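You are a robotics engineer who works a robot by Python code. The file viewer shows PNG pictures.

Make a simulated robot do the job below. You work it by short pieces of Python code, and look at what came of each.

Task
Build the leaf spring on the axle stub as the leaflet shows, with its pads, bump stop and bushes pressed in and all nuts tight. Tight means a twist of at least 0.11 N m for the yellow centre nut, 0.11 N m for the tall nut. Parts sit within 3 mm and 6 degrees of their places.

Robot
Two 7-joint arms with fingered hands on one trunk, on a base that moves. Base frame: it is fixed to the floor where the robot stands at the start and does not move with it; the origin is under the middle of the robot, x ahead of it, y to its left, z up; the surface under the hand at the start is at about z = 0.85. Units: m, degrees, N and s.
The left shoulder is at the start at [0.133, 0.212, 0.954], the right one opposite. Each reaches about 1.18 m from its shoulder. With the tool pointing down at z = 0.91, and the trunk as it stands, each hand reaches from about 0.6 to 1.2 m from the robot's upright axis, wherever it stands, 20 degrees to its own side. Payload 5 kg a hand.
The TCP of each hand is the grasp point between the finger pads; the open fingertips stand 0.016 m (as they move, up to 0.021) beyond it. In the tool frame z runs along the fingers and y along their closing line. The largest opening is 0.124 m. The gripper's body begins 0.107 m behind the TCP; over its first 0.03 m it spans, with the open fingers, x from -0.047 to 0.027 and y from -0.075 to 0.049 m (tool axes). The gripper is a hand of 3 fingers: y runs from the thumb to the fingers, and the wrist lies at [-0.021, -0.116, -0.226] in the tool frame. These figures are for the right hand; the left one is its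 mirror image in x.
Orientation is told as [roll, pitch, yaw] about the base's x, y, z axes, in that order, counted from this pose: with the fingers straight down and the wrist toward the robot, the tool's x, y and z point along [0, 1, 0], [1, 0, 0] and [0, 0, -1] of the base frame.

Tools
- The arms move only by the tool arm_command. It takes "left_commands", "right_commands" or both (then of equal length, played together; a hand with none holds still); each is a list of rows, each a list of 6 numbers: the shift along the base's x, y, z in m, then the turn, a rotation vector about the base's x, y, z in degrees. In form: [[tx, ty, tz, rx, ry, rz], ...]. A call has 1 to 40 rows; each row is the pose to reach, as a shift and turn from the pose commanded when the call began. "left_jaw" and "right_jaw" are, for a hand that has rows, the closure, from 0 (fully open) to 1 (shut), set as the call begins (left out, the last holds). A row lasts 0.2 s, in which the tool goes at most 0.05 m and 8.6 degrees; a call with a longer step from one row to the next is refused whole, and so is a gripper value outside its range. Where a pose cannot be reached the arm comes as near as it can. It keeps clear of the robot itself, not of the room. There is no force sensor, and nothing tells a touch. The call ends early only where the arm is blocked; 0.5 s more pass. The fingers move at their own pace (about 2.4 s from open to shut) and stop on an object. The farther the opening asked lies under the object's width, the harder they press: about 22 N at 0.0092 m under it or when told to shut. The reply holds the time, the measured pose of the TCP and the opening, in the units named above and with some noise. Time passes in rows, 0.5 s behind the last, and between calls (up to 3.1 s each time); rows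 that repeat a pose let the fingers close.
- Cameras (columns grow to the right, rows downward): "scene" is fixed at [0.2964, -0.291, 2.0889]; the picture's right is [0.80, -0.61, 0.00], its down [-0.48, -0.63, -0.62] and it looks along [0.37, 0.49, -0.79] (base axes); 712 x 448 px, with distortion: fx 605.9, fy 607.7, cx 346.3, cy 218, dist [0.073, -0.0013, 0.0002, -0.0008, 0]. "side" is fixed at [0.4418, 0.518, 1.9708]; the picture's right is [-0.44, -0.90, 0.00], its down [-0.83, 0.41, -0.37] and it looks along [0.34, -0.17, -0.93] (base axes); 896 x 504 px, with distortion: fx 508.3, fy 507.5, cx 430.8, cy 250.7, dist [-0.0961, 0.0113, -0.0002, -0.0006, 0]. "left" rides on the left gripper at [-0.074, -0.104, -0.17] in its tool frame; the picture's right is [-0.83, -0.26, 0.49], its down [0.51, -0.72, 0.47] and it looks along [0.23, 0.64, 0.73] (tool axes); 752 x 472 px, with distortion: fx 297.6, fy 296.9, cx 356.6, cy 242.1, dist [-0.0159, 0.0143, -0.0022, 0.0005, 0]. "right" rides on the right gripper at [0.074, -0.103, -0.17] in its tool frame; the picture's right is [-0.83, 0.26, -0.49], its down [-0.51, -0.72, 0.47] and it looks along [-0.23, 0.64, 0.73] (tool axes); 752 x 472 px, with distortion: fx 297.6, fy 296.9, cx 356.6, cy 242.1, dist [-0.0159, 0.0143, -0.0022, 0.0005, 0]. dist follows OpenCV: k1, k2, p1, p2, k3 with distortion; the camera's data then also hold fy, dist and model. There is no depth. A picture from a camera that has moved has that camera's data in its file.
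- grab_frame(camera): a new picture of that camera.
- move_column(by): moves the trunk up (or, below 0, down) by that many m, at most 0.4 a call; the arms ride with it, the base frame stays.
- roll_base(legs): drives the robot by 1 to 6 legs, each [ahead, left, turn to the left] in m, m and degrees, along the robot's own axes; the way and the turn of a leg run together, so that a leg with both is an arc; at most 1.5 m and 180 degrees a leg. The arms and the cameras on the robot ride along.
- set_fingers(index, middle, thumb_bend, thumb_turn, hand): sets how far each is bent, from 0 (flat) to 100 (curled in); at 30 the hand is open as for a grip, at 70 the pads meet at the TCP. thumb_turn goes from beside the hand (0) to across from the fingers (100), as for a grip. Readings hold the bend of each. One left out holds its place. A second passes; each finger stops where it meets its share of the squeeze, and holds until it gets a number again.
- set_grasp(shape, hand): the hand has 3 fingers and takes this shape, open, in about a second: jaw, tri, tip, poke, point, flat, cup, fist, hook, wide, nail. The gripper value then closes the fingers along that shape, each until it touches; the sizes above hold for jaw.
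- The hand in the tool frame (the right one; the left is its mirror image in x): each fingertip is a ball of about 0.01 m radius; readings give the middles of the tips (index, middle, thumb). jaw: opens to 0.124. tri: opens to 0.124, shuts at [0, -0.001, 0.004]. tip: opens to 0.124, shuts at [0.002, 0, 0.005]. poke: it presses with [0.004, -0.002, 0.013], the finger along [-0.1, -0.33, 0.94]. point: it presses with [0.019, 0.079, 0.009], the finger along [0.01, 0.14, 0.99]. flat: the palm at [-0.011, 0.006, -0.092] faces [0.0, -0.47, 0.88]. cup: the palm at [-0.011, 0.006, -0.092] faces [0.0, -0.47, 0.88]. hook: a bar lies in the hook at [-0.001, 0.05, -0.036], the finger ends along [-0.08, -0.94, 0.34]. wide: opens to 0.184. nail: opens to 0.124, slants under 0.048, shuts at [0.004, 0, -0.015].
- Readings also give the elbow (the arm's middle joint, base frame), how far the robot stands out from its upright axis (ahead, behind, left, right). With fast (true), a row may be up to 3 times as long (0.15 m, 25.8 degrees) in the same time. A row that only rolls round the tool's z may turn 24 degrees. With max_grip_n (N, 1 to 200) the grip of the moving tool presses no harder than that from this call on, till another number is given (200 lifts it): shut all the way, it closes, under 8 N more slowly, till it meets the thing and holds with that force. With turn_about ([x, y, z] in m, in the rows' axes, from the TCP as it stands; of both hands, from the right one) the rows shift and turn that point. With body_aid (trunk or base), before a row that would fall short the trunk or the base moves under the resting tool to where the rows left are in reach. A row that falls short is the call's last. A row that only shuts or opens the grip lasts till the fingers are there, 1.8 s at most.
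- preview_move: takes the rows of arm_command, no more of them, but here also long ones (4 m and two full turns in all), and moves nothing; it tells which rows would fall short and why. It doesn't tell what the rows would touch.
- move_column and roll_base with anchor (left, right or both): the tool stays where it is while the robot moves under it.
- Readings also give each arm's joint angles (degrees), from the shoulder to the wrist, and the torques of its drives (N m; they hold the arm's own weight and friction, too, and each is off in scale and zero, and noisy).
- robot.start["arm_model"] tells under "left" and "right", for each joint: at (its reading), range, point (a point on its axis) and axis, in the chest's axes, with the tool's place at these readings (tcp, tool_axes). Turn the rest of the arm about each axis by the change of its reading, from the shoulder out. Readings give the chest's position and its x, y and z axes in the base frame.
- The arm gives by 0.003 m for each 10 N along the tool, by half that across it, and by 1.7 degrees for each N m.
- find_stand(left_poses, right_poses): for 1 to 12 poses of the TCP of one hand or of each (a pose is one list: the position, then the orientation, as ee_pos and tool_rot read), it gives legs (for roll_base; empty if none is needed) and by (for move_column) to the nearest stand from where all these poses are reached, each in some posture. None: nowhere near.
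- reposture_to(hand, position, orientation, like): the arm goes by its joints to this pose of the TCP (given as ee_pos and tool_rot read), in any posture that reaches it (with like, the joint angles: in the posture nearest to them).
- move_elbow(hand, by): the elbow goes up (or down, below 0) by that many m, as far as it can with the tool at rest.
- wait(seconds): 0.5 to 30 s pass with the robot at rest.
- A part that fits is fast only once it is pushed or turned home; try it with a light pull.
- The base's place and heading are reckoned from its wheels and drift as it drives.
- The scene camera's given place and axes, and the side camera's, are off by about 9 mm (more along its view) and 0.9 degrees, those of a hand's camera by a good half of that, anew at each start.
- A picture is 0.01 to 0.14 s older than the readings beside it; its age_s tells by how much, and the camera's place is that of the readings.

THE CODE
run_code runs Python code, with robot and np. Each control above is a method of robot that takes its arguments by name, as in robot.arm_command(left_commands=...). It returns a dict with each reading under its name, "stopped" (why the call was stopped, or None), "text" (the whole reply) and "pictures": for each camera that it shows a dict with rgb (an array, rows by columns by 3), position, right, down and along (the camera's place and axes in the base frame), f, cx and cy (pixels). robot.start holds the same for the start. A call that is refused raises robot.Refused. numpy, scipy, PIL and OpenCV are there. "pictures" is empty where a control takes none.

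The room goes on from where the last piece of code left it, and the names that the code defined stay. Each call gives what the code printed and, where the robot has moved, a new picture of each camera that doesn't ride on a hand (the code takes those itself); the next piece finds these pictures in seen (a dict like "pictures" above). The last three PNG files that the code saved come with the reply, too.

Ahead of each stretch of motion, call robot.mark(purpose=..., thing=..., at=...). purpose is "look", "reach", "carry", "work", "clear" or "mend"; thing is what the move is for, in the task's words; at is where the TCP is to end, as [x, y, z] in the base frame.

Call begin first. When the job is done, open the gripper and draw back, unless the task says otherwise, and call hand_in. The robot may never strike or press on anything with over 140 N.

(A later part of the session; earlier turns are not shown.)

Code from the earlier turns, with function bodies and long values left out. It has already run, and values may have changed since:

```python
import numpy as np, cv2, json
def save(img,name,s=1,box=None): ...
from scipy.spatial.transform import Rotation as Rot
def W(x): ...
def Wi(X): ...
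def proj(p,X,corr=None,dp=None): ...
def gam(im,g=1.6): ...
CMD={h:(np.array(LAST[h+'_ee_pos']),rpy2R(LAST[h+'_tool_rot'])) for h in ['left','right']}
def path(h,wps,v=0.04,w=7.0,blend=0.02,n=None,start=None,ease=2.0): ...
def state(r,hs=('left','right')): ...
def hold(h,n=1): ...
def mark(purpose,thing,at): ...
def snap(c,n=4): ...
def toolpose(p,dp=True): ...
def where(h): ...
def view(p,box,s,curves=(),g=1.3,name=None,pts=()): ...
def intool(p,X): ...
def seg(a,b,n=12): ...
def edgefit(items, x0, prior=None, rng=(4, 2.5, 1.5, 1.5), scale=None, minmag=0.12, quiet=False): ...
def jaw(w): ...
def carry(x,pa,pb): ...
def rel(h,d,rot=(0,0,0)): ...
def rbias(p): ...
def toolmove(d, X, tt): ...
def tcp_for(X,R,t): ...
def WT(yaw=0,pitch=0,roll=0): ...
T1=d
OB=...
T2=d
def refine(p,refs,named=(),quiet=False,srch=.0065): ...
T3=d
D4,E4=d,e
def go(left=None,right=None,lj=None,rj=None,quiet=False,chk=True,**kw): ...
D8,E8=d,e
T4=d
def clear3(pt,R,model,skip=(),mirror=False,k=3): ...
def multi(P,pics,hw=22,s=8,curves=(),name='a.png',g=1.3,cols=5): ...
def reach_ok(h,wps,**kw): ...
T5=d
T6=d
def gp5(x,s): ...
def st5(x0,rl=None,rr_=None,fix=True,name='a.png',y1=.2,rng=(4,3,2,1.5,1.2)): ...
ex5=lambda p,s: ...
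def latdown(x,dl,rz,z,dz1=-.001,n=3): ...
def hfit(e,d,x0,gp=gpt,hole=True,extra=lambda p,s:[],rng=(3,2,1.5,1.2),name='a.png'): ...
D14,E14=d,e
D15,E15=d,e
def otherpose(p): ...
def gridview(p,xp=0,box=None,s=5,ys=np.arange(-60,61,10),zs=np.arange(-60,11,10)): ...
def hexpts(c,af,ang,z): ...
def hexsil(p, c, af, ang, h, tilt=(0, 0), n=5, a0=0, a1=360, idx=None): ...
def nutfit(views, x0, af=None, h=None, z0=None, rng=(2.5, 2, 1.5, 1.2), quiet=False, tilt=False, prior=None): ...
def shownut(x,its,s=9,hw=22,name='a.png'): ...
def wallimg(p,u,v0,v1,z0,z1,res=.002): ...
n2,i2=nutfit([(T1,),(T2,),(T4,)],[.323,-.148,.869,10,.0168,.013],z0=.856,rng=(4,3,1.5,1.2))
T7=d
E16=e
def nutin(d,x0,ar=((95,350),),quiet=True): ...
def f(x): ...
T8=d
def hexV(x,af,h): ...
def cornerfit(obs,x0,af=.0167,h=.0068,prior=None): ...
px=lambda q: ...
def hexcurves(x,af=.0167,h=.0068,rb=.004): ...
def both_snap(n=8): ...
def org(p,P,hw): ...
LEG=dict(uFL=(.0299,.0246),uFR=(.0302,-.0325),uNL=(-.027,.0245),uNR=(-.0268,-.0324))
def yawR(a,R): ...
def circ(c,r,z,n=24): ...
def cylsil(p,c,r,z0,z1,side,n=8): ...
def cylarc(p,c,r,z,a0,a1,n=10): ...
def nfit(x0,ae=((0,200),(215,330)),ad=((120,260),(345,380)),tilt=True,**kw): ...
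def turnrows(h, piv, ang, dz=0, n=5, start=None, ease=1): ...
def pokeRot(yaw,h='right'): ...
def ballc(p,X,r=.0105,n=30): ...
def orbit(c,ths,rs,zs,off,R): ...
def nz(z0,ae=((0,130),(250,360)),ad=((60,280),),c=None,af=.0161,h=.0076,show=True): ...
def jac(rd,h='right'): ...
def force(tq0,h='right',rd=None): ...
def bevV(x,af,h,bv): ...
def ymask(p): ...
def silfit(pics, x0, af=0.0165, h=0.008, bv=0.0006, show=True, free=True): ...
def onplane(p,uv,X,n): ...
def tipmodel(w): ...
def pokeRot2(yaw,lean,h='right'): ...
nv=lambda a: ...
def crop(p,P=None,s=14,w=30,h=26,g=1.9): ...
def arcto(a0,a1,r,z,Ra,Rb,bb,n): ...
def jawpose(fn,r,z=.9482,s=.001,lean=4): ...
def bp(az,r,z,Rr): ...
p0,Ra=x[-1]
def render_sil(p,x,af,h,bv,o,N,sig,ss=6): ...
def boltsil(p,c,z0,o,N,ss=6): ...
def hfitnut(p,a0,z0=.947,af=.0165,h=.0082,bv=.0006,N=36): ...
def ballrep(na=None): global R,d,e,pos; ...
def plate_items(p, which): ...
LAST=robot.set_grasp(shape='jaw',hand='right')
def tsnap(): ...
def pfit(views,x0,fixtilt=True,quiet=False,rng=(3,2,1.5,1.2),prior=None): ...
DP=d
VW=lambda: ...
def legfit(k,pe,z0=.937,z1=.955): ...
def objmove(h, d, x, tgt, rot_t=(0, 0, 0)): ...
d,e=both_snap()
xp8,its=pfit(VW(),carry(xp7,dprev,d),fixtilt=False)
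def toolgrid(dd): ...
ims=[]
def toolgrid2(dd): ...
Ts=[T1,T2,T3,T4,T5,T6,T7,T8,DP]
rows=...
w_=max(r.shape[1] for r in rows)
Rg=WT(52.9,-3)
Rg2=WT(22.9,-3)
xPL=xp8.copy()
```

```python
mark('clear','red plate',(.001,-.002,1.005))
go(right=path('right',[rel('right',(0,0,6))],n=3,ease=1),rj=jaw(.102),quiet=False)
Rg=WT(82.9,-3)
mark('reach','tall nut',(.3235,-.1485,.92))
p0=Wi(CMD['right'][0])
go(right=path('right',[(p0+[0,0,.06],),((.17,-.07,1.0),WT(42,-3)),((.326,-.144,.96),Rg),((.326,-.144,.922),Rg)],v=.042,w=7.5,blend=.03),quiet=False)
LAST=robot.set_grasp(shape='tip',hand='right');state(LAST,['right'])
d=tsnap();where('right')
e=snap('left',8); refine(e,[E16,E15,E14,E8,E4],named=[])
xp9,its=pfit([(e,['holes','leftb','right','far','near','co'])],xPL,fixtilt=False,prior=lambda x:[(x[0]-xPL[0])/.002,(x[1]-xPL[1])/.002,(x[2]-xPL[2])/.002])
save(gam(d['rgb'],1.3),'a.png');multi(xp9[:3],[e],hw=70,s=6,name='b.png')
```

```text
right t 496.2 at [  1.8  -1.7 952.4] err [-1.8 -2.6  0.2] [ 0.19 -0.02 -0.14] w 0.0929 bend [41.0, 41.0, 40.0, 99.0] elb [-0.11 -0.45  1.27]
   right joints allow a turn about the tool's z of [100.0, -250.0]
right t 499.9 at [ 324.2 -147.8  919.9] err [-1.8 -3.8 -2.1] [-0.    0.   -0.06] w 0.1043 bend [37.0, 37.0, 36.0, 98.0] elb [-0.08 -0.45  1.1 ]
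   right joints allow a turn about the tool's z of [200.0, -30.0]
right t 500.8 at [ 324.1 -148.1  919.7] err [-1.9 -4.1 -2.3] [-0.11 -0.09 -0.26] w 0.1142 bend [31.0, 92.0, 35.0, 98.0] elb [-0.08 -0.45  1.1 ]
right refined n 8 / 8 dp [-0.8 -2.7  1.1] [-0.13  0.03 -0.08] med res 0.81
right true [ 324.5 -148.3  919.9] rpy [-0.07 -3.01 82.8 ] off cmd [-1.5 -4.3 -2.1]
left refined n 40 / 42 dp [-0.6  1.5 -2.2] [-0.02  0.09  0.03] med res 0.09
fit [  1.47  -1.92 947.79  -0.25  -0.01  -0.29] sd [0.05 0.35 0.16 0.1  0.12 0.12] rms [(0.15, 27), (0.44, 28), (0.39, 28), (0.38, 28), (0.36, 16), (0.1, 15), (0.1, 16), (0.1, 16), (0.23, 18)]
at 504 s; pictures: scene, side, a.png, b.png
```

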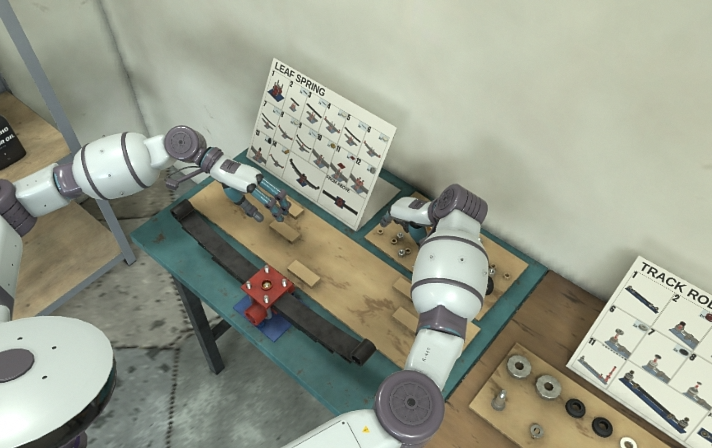

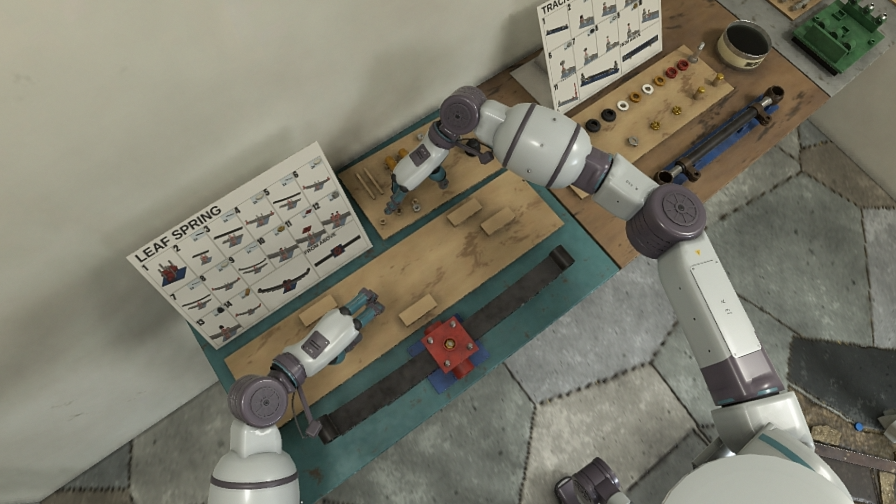

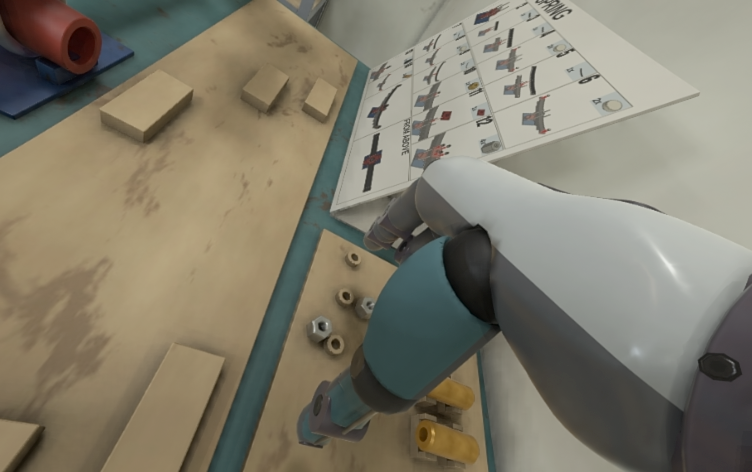

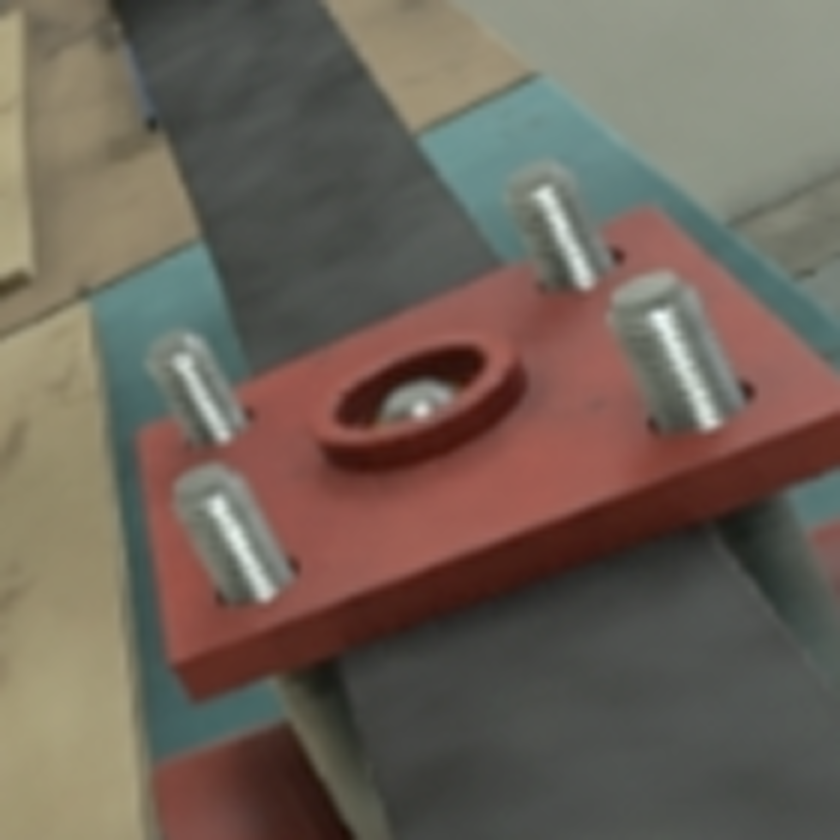

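```python
TN1=d
x,its=nutfit([(d,(100,400))],np.r_[n2[:4],.0164,.0135],af=.0164,h=.0135,z0=.856,rng=(4,3,1.5,1.2))
print('in tool',np.round(intool(d,W(x[:3]))*1000,1))
multi(x[:3]-[0,0,.007],[d],hw=30,s=12,curves=hexcurves(np.r_[x[:4],0,0],.0164,.0135,.0045))
x2,its=nutfit([(d,(100,400))],x,z0=.856,rng=(2,1.5,1.5,1.2))
```

```text
nut [ 323.1 -148.5  869.5] ang 22.6 af,h [16.4 13.5] []
in tool [ 1.   0.3 51.4]
nut [ 323.5 -148.2  868. ] ang 19.6 af,h [17.1 12. ] []
at 504 s; pictures: a.png
```

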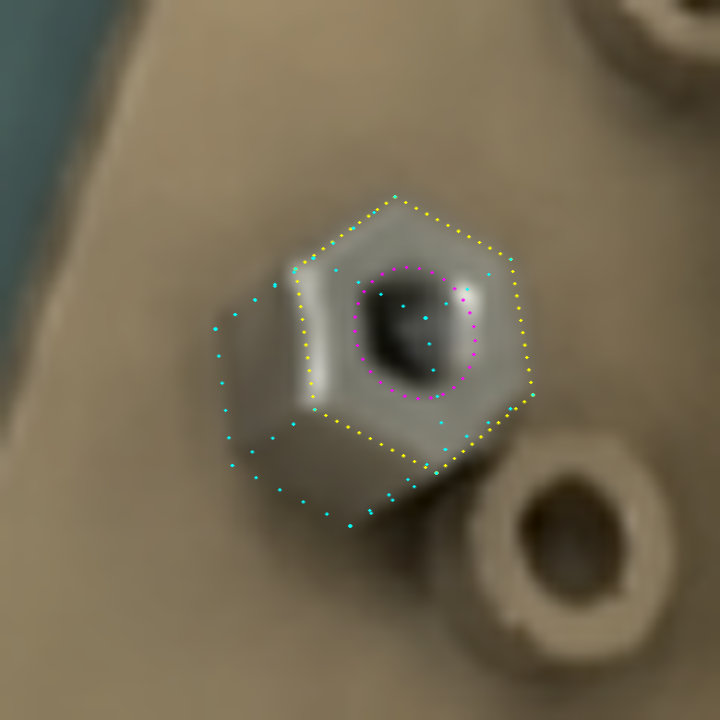

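```python
n2=x.copy()
mv=toolmove(d,x[:3],(1.5,.7,7.5));print(mv)
mark('reach','tall nut',Wi(toolpose(d)[0])+mv/1000)
go(right=path('right',[rel('right',mv)],n=10,ease=3),rj=jaw(.027),quiet=False,max_grip_n=8)
tq0=np.array(LAST['right_joint torques'])
d=tsnap();where('right');print(np.round(np.array(LAST['right_fingertips'])*1000))
x,its=nutfit([(d,(100,330))],x,af=.0164,h=.0135,z0=.856,rng=(3,2,1.5,1.2))
print('in tool',np.round(intool(d,W(x[:3]))*1000,1))
multi(x[:3]-[0,0,.007],[d],hw=50,s=8,curves=hexcurves(np.r_[x[:4],0,0],.0164,.0135,.0045),g=1.6)
```

```text
[  0.7731   1.7474 -43.8697]
right t 506.9 at [ 324.8 -146.8  878.8] err [-2.  -4.6  0.7] [-0.11 -0.09 -0.26] w 0.0249 bend [61.0, 93.0, 62.0, 100.0] elb [-0.08 -0.45  1.09]
   right joints allow a turn about the tool's z of [200.0, -30.0]
right refined n 4 / 5 dp [-0.6 -2.7 -1.5] [-0.05 -0.01 -0.32] med res 0.43
right true [ 325.2 -146.4  878.6] rpy [-0.11 -2.99 82.79] off cmd [-1.5 -4.1  0.5]
[[  3.  24.   4.]
 [-13.  -4. -57.]
 [ -0. -23.   5.]]
nut [ 323.  -149.1  869.5] ang 20.1 af,h [16.4 13.5] []
in tool [ 2.3 -0.1  7.5]
at 507 s; pictures: scene, side, a.png
```

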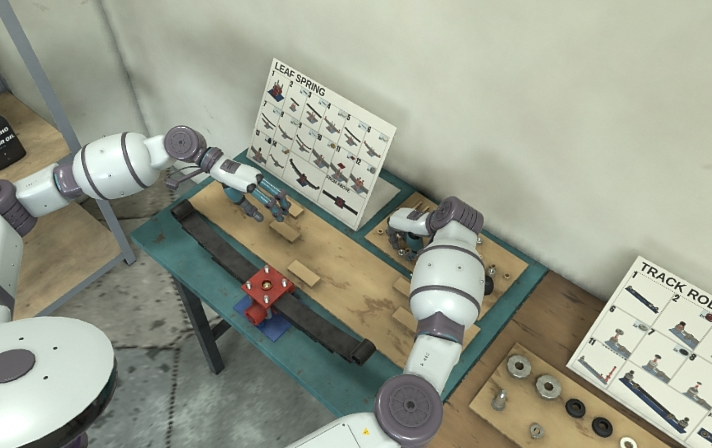

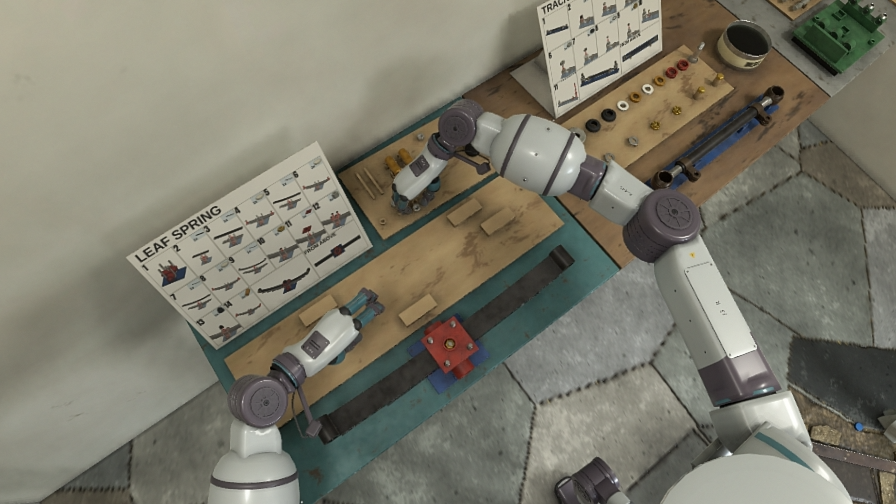

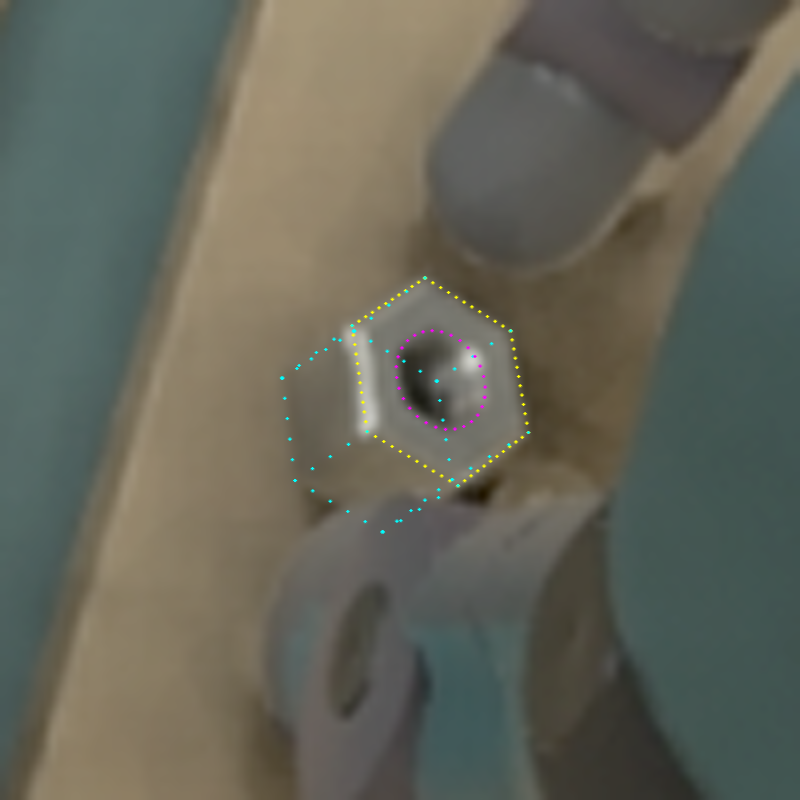

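```python
print(force(np.array(TN1['rd']['right_joint torques'])))
mv=toolmove(d,x[:3],(1.7,.5,4.5));print(mv)
go(right=path('right',[rel('right',mv)],n=2,ease=1),quiet=False)
print(force(tq0),np.round(np.array(LAST['right_fingertips'])*1000).tolist());where('right')
go(right=hold('right',1),rj=1.,max_grip_n=9,quiet=False)
print(force(tq0),np.round(np.array(LAST['right_fingertips'])*1000).tolist())
d=tsnap();where('right')
x,its=nutfit([(d,(100,330))],x,af=.0164,h=.0135,z0=.856,rng=(3,2,1.5,1.2))
print('in tool',np.round(intool(d,W(x[:3]))*1000,1))
multi(x[:3]-[0,0,.007],[d],hw=50,s=8,curves=hexcurves(np.r_[x[:4],0,0],.0164,.0135,.0045),g=1.6)
```

```text
[-0.2  0.5 -0.1]
[-0.6459 -0.3319 -3.0418]
right t 507.5 at [ 323.3 -144.7  878.2] err [-2.8 -2.2  3.1] [-0.11 -0.09 -0.26] w 0.0264 bend [60.0, 93.0, 62.0, 100.0] elb [-0.08 -0.45  1.09]
   right joints allow a turn about the tool's z of [200.0, -30.0]
[-0.2  0.2 -2.7] [[3.0, 24.0, 4.0], [-13.0, -4.0, -57.0], [0.0, -25.0, 4.0]]
right true [ 323.6 -144.5  877.9] rpy [-0.02 -2.98 82.76] off cmd [-2.6 -1.9  2.8]
right t 508.6 at [ 323.3 -145.9  876.5] err [-2.8 -3.3  1.4] [-0.11 -0.09 -0.26] w 0.0156 bend [65.0, 94.0, 65.0, 100.0] elb [-0.08 -0.45  1.09]
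   right joints allow a turn about the tool's z of [200.0, -30.0]
[ 0.2  0.2 -1.4] [[2.0, 16.0, 5.0], [-13.0, -4.0, -58.0], [0.0, -18.0, 3.0]]
right refined n 3 / 3 dp [-0.8 -3.3 -2.1] [-0.05 -0.   -0.13] med res 0.71
right true [ 324.9 -145.   877.1] rpy [ 0.08 -2.99 82.73] off cmd [-1.2 -2.4  2. ]
nut [ 325.4 -149.7  869.5] ang 18.5 af,h [16.4 13.5] []
in tool [-1.2 -1.2  5.3]
at 509 s; pictures: scene, side, a.png
```

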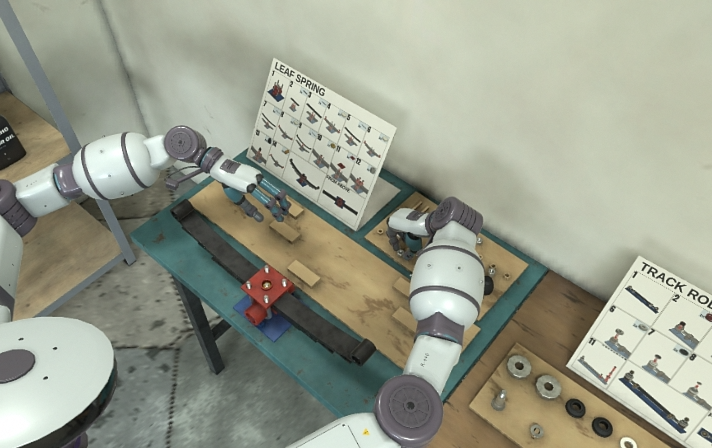

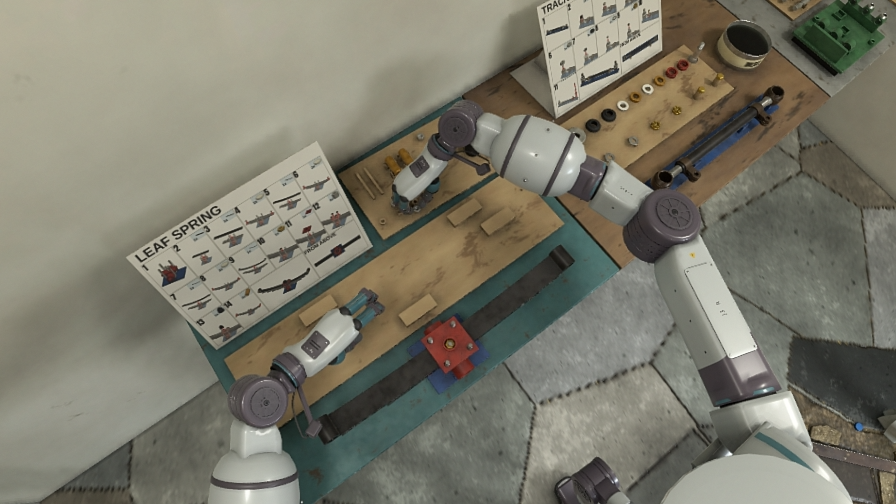

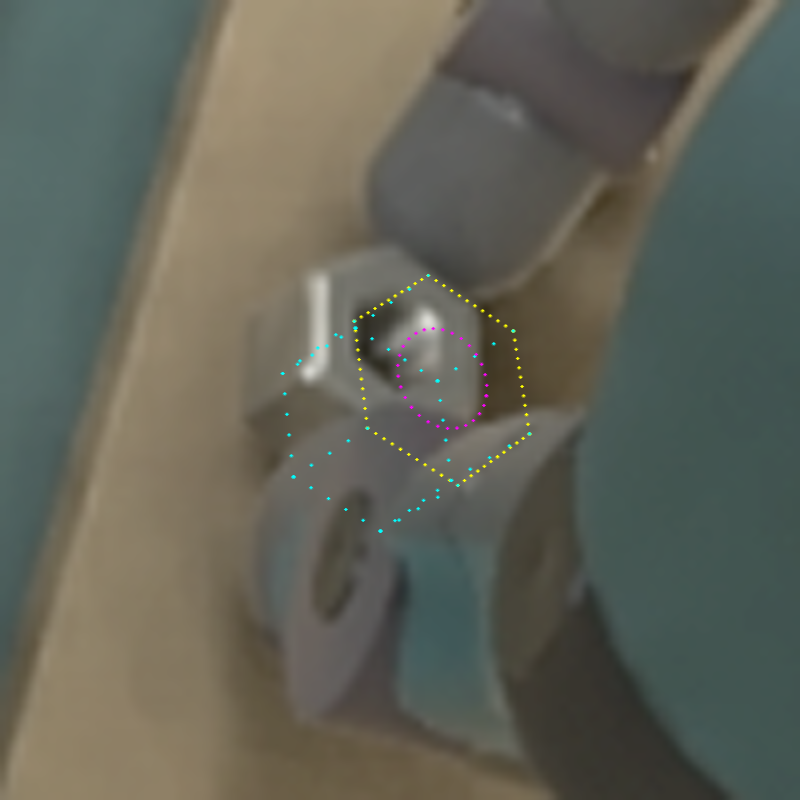

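```python
TN2=d
c=np.round(proj(d,W(x[:3]-[0,0,.007])));print(c)
box=(c[0]-35,c[1]-35,c[0]+25,c[1]+25)
im=view(d,box,15,g=1.7,name='a.png')
```

```text
[347. 316.]
at 509 s; pictures: a.png
```

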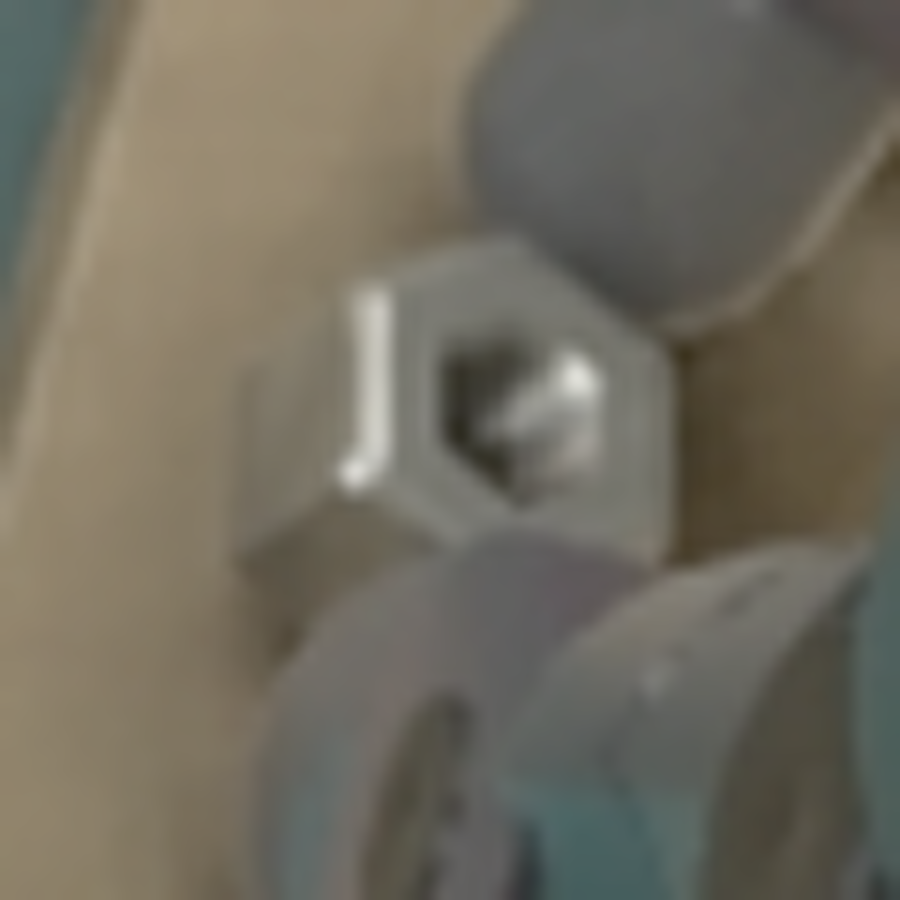

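```python
px=lambda q,box=box,s=15:np.array(box[:2])+(np.array(q)+.5)/s-.5
top=[px(q) for q in[(362,283),(522,232),(682,352),(670,565),(352,475)]];bot=[px(q) for q in[(243,372),(237,565)]]
xc=cornerfit([(d,top,bot)],np.r_[.323,-.146,.8695,15,0,0],af=.0164,h=.0135,prior=lambda x:[(x[2]-.8695)/.001,x[4]/10,x[5]/10])
print(np.round(intool(d,W(xc[:3]))*1000,1))
view(d,box,15,curves=hexcurves(xc,.0164,.0135,.0045),g=1.7,name='a.png');
```

```text
[ 320.4 -148.4  869.7    8.     3.3   -2.3] res 0.89
[ 4.  -0.5  5.2]
at 509 s; pictures: a.png
```

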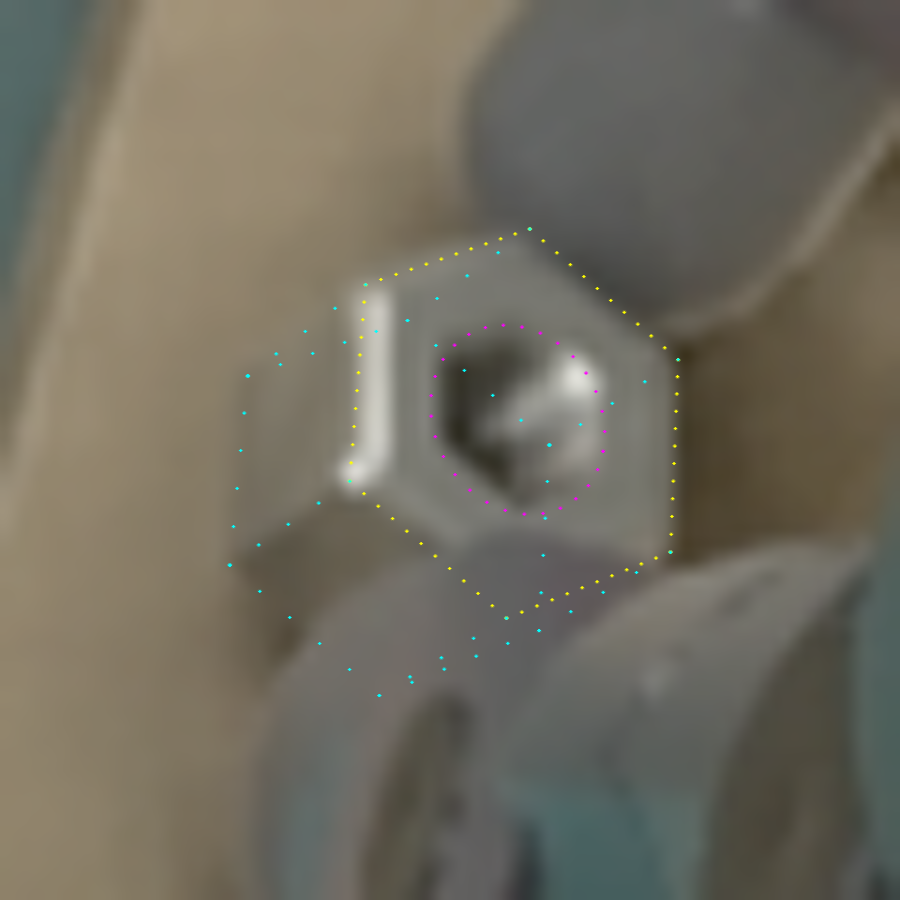

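```python
mark('carry','tall nut',(.030,-.0325,.985))
tin=intool(d,W(xc[:3]));dprev=d
go(right=path('right',[rel('right',(-1,0,14))],n=3,ease=1),quiet=False)
print(np.round(np.array(LAST['right_fingertips'])*1000).tolist())
d=tsnap()
save(np.hstack([view(dprev,box,10,g=1.7),view(d,box,10,g=1.7)]),'a.png')
```

```text
right t 509.6 at [ 322.8 -143.9  888.2] err [-2.4 -1.3 -0.9] [-0.11 -0.09 -0.26] w 0.0119 bend [64.0, 98.0, 66.0, 100.0] elb [-0.08 -0.45  1.09]
   right joints allow a turn about the tool's z of [200.0, -30.0]
[[2.0, 16.0, 6.0], [-12.0, -4.0, -66.0], [-0.0, -18.0, 4.0]]
right refined n 6 / 6 dp [-0.6 -1.8  0.5] [-0.34 -0.01 -0.29] med res 1.0
at 510 s; pictures: scene, side, a.png
```

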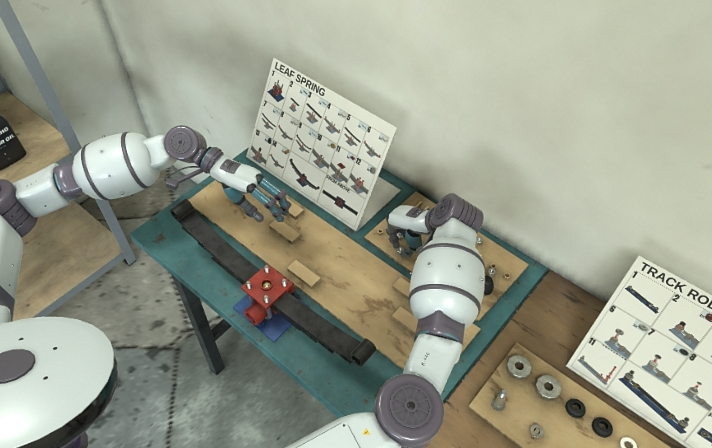

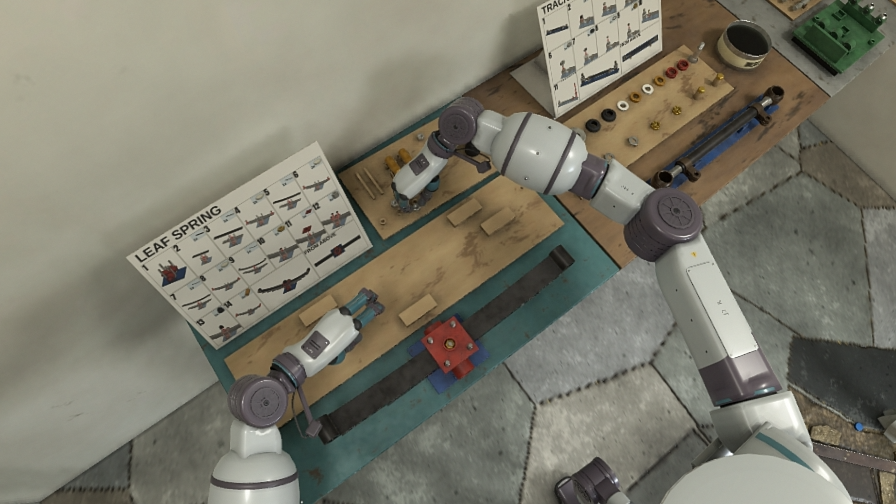

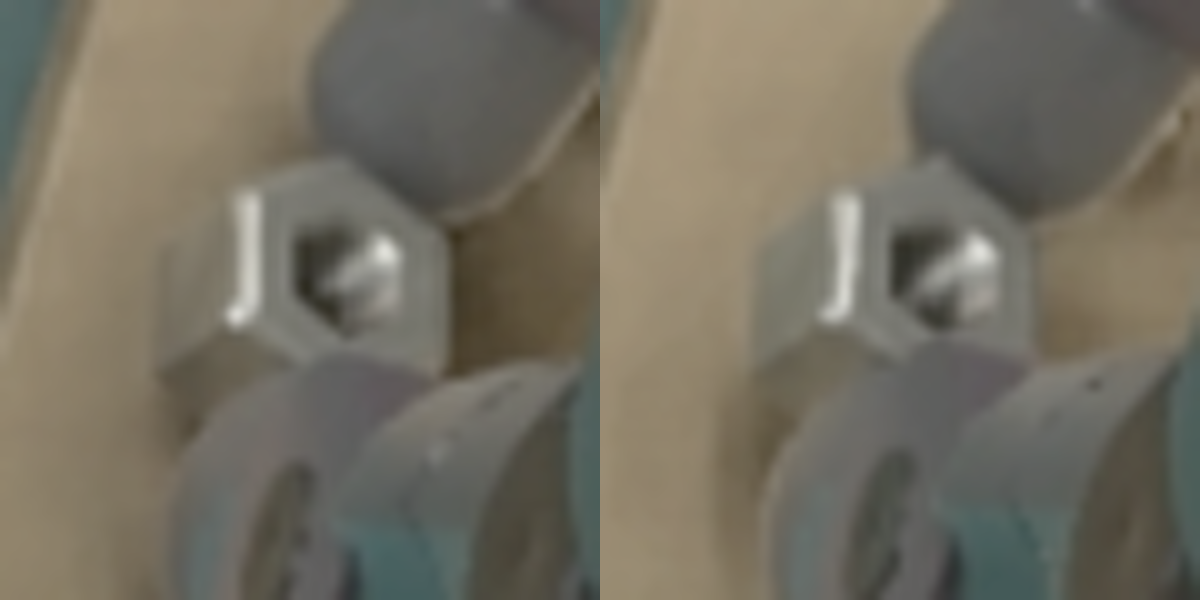

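```python
print(LEG)
LG={k:np.array(v[:2]) for k,v in dict(FL=(.0299,.0246),FR=(.0302,-.0325),NL=(-.027,.0245),NR=(-.0268,-.0324)).items()}
Rs=WT(25,-3);TN3=d
tg=tcp_for(np.r_[LG['FR'],.9637+.0135+.009],Rs,[.004,0,.005])+[.002,.003,0]
p0=Wi(CMD['right'][0])
go(right=path('right',[(p0+[-.01,0,.05],),((.16,-.08,1.015),WT(52,-3)),(tg+[0,0,.022],Rs),(tg,Rs)],v=.04,w=7,blend=.03,ease=3),quiet=False)
tq0=np.array(LAST['right_joint torques'])
d,e=both_snap();pos,R=toolpose(d);print(rbias(d)[0])
X=Wi(pos+R@np.array([.004,0,.005]))
multi(X-[0,0,.012],[e,d],hw=35,s=10,g=1.7,name='a.png');print(X)
```

```text
{'uFL': (0.0299, 0.0246), 'uFR': (0.0302, -0.0325), 'uNL': (-0.027, 0.0245), 'uNR': (-0.0268, -0.0324)}
right t 512.9 at [ 30.8 -34.8 989.9] err [-2.8 -1.5 -1.3] [-0.    0.   -0.06] w 0.0142 bend [65.0, 100.0, 66.0, 100.0] elb [-0.15 -0.54  1.25]
   right joints allow a turn about the tool's z of [130.0, -220.0]
right refined n 31 / 33 dp [-0.3 -1.3 -1.7] [-0.15  0.03  0.05] med res 0.18
left refined n 36 / 38 dp [-0.6  1.4 -2.2] [-0.    0.07  0.03] med res 0.08
[-0.0029 -0.0024 -0.0009]
[ 0.0293 -0.0319  0.9853]
at 513 s; pictures: scene, side, a.png
```

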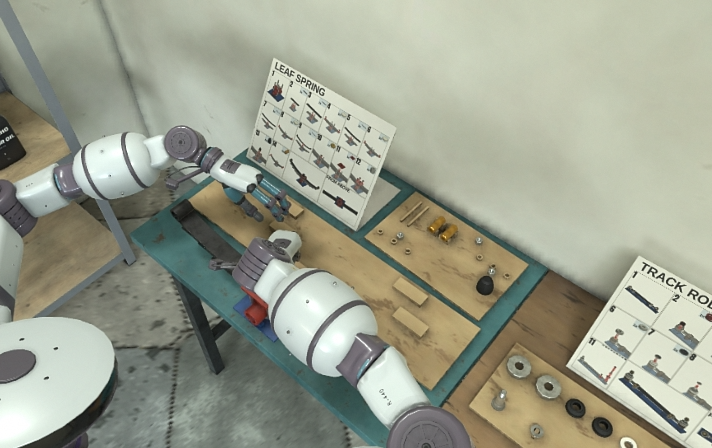

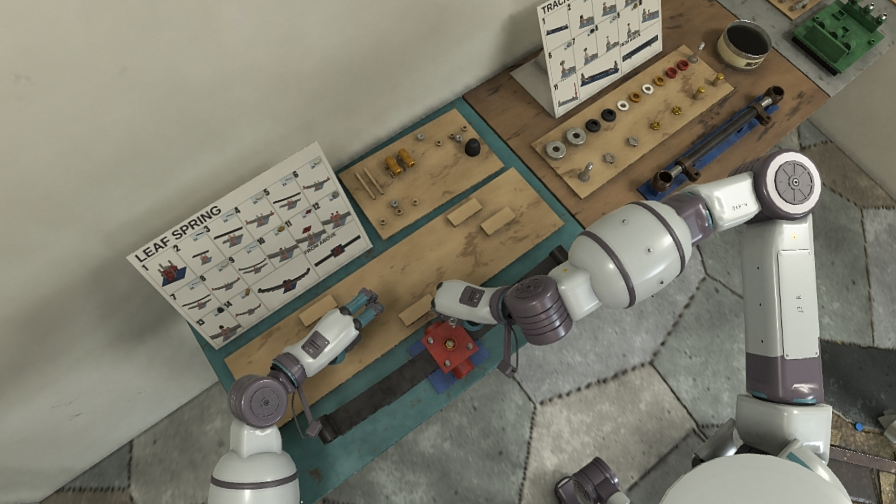

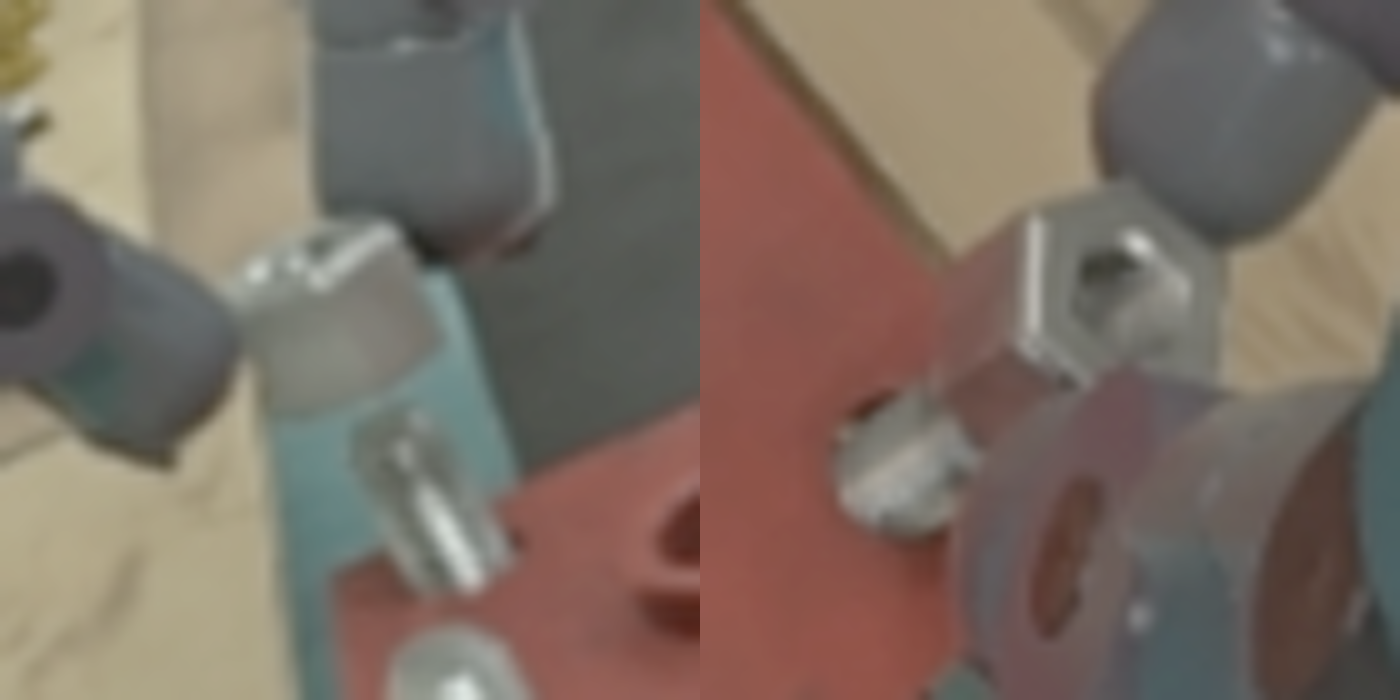

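```python
def mpx(P,p,q,hw=35,s=10,ox=0):
    c=np.round(proj(p,W(P)));return c-hw+(np.array(q)-[ox,0]+.5)/s-.5
Pc=X-[0,0,.012]
obs=[(e,[mpx(Pc,e,q) for q in[(322,292),(400,233)]],[mpx(Pc,e,q) for q in[(272,415),(443,340)]]),
     (d,[mpx(Pc,d,q,ox=700) for q in[(1030,212),(1130,178),(1232,250),(1222,385),(1020,352)]],[mpx(Pc,d,q,ox=700) for q in[(940,270),(930,387)]])]
xc=cornerfit(obs,np.r_[X,5,0,0],af=.0164,h=.0135)
xn,its=nutfit([(e,(60,130),(330,420)),(d,(140,385))],np.r_[xc[:4],.0164,.0135,xc[4:6]],af=.0164,tilt=True,rng=(1.5,1.5,1.2,1.2))
legc=lambda p,k,z1=.9637:np.vstack([circ(W(np.r_[LG[k],z]),r) if False else W(np.c_[LG[k][0]+r*np.cos(np.linspace(0,6.28,24)),LG[k][1]+r*np.sin(np.linspace(0,6.28,24)),np.full(24,z)]) for z,r in((z1,.004),(.9469,.005))])
multi(Pc,[e,d],hw=35,s=10,g=1.7,name='a.png',curves=lambda p:hexcurves(np.r_[xn[:4],xn[6:8]],xn[4],xn[5],.0045)+[legc(p,'FR')]);print(np.round(intool(d,W(xn[:3]))*1000,1))
```

```text
[ 29.8 -31.5 983.7  13.1   2.9  -2.1] res 1.25
nut [ 29.3 -31.1 983.7] ang 10.5 af,h [16.4 12.5] [ 0.4 -1.4]
[4.7 0.3 6.6]
at 513 s; pictures: a.png
```

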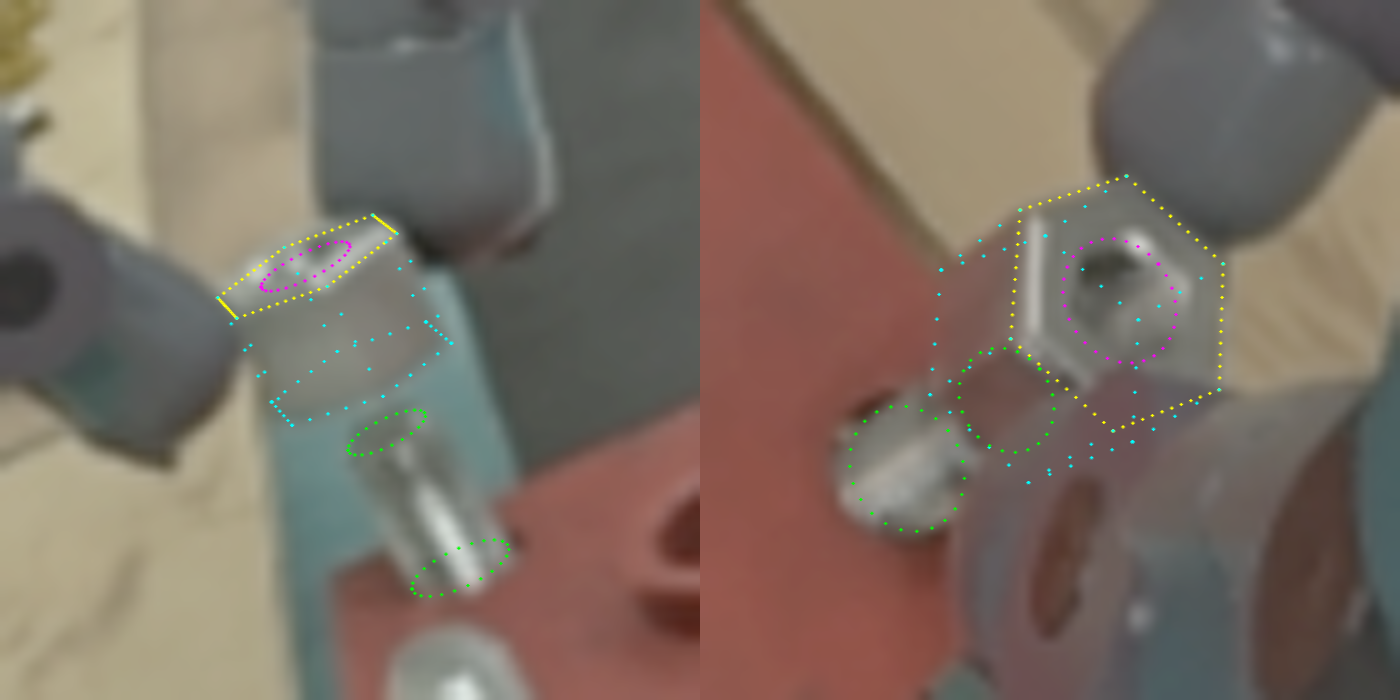

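```python
def legfit2(k,views,z0=.950,z1=.960,quiet=False):
    it=[]
    for p,sides,za,zb in views:
        it+=[(p,lambda x,p=p,s=s,za=za,zb=zb:cylsil(p,x,x[2],za,zb,s)) for s in sides]
    return edgefit(it,[*LG[k],.0049],prior=lambda x:[(x[0]-LG[k][0])/1e-3,(x[1]-LG[k][1])/1e-3,(x[2]-.0049)/2e-4],rng=(1.5,1.2,1.2),scale=[1e-3]*3,minmag=.05,quiet=quiet)
for k in('FL','NL','NR'): legfit2(k,[(e,(1,-1),.949,.961),(d,(1,-1),.949,.961)])
legfit2('FR',[(e,(1,-1),.949,.961),(d,(1,-1),.9475,.953)])
multi([.002,-.004,.955],[e,d],hw=70,s=5,g=1.5,name='a.png',curves=lambda p:[legc(p,k) for k in LG]);
```

```text
fit [29.99 24.1   5.02] sd [0.08 0.08 0.06] rms [(0.05, 8), (0.18, 8), (0.15, 8), (0.05, 8)]
fit [-27.03  23.81   4.89] sd [0.08 0.1  0.05] rms [(0.25, 8), (0.1, 8), (0.15, 8), (0.1, 8)]
fit [-26.77 -32.76   4.98] sd [0.1  0.07 0.05] rms [(0.23, 5), (0.09, 8), (0.05, 8), (0.06, 8)]
fit [ 30.21 -32.62   4.93] sd [0.15 0.08 0.06] rms [(0.21, 6), (0.2, 7), (0.05, 8), (0.06, 8)]
at 513 s; pictures: a.png
```

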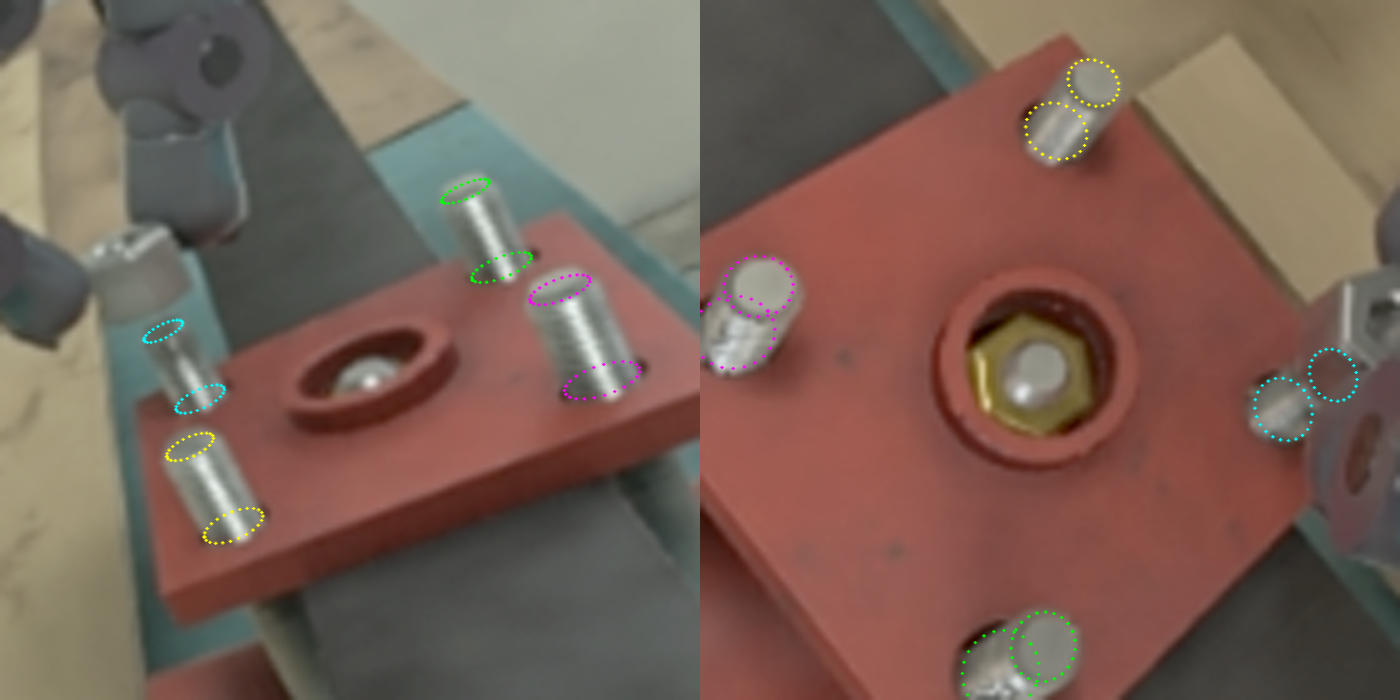

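```python
LG.update(FL=np.array([.030,.0241]),NL=np.array([-.027,.0239]),NR=np.array([-.0268,-.0328]),FR=np.array([.0302,-.0327]));ZT=.9643
def nbot(x): return x[:3]+Rot.from_rotvec(np.radians([x[6],x[7],0])).as_matrix()@[0,0,-x[5]]
def ntrack(x,dprev,k,ae=((60,130),(330,420)),ad=((140,385),),show=True,useE=True):
    y=carry(np.r_[x[:3],x[6],x[7],0],dprev,d);x0=np.r_[y[:3],x[3]+y[5],x[4:6],y[3:5]]
    xn,its=nutfit(([(e,*ae)] if useE else [])+[(d,*ad)],x0,af=.0164,h=.0128,tilt=True,rng=(1.8,1.5,1.2,1.2),prior=lambda z:[(z[6]-x0[6])/4,(z[7]-x0[7])/4,(z[2]-x0[2])/.002])
    print('carried',np.round(x0[:3]*1000,1),'bottom rel leg',np.round((nbot(xn)-np.r_[LG[k],ZT])*1000,1),'in tool',np.round(intool(d,W(xn[:3]))*1000,1))
    if show: multi(xn[:3]-[0,0,.009],[e,d],hw=32,s=11,g=1.7,name='a.png',curves=lambda p:hexcurves(np.r_[xn[:4],xn[6:8]],xn[4],xn[5],.0045)[:2]+[legc(p,k,ZT)])
    return xn
dprev=d
go(right=path('right',[rel('right',(0.4,-1.8,-6.5))],n=3,ease=1),quiet=False);print(force(tq0))
d,e=both_snap();xn=ntrack(xn,dprev,'FR')
```

```text
right t 513.8 at [ 32.  -37.8 983.6] err [-2.1 -2.8 -1.1] [-0.    0.   -0.06] w 0.0143 bend [65.0, 99.0, 66.0, 100.0] elb [-0.15 -0.54  1.25]
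   right joints allow a turn about the tool's z of [130.0, -220.0]
[ 0.2  0.2 -0.7]
right refined n 33 / 35 dp [ 0.4 -0.4 -0.5] [-0.12  0.03  0.17] med res 0.3
left refined n 39 / 41 dp [-0.6  1.5 -2.2] [-0.01  0.08  0.03] med res 0.07
nut [ 29.8 -33.1 977.5] ang 11.2 af,h [16.4 12.8] [-2.2 -3. ]
carried [ 30.  -33.3 977.3] bottom rel leg [ 0.2 -0.9  0.4] in tool [5.  0.1 6.5]
at 514 s; pictures: scene, side, a.png
```

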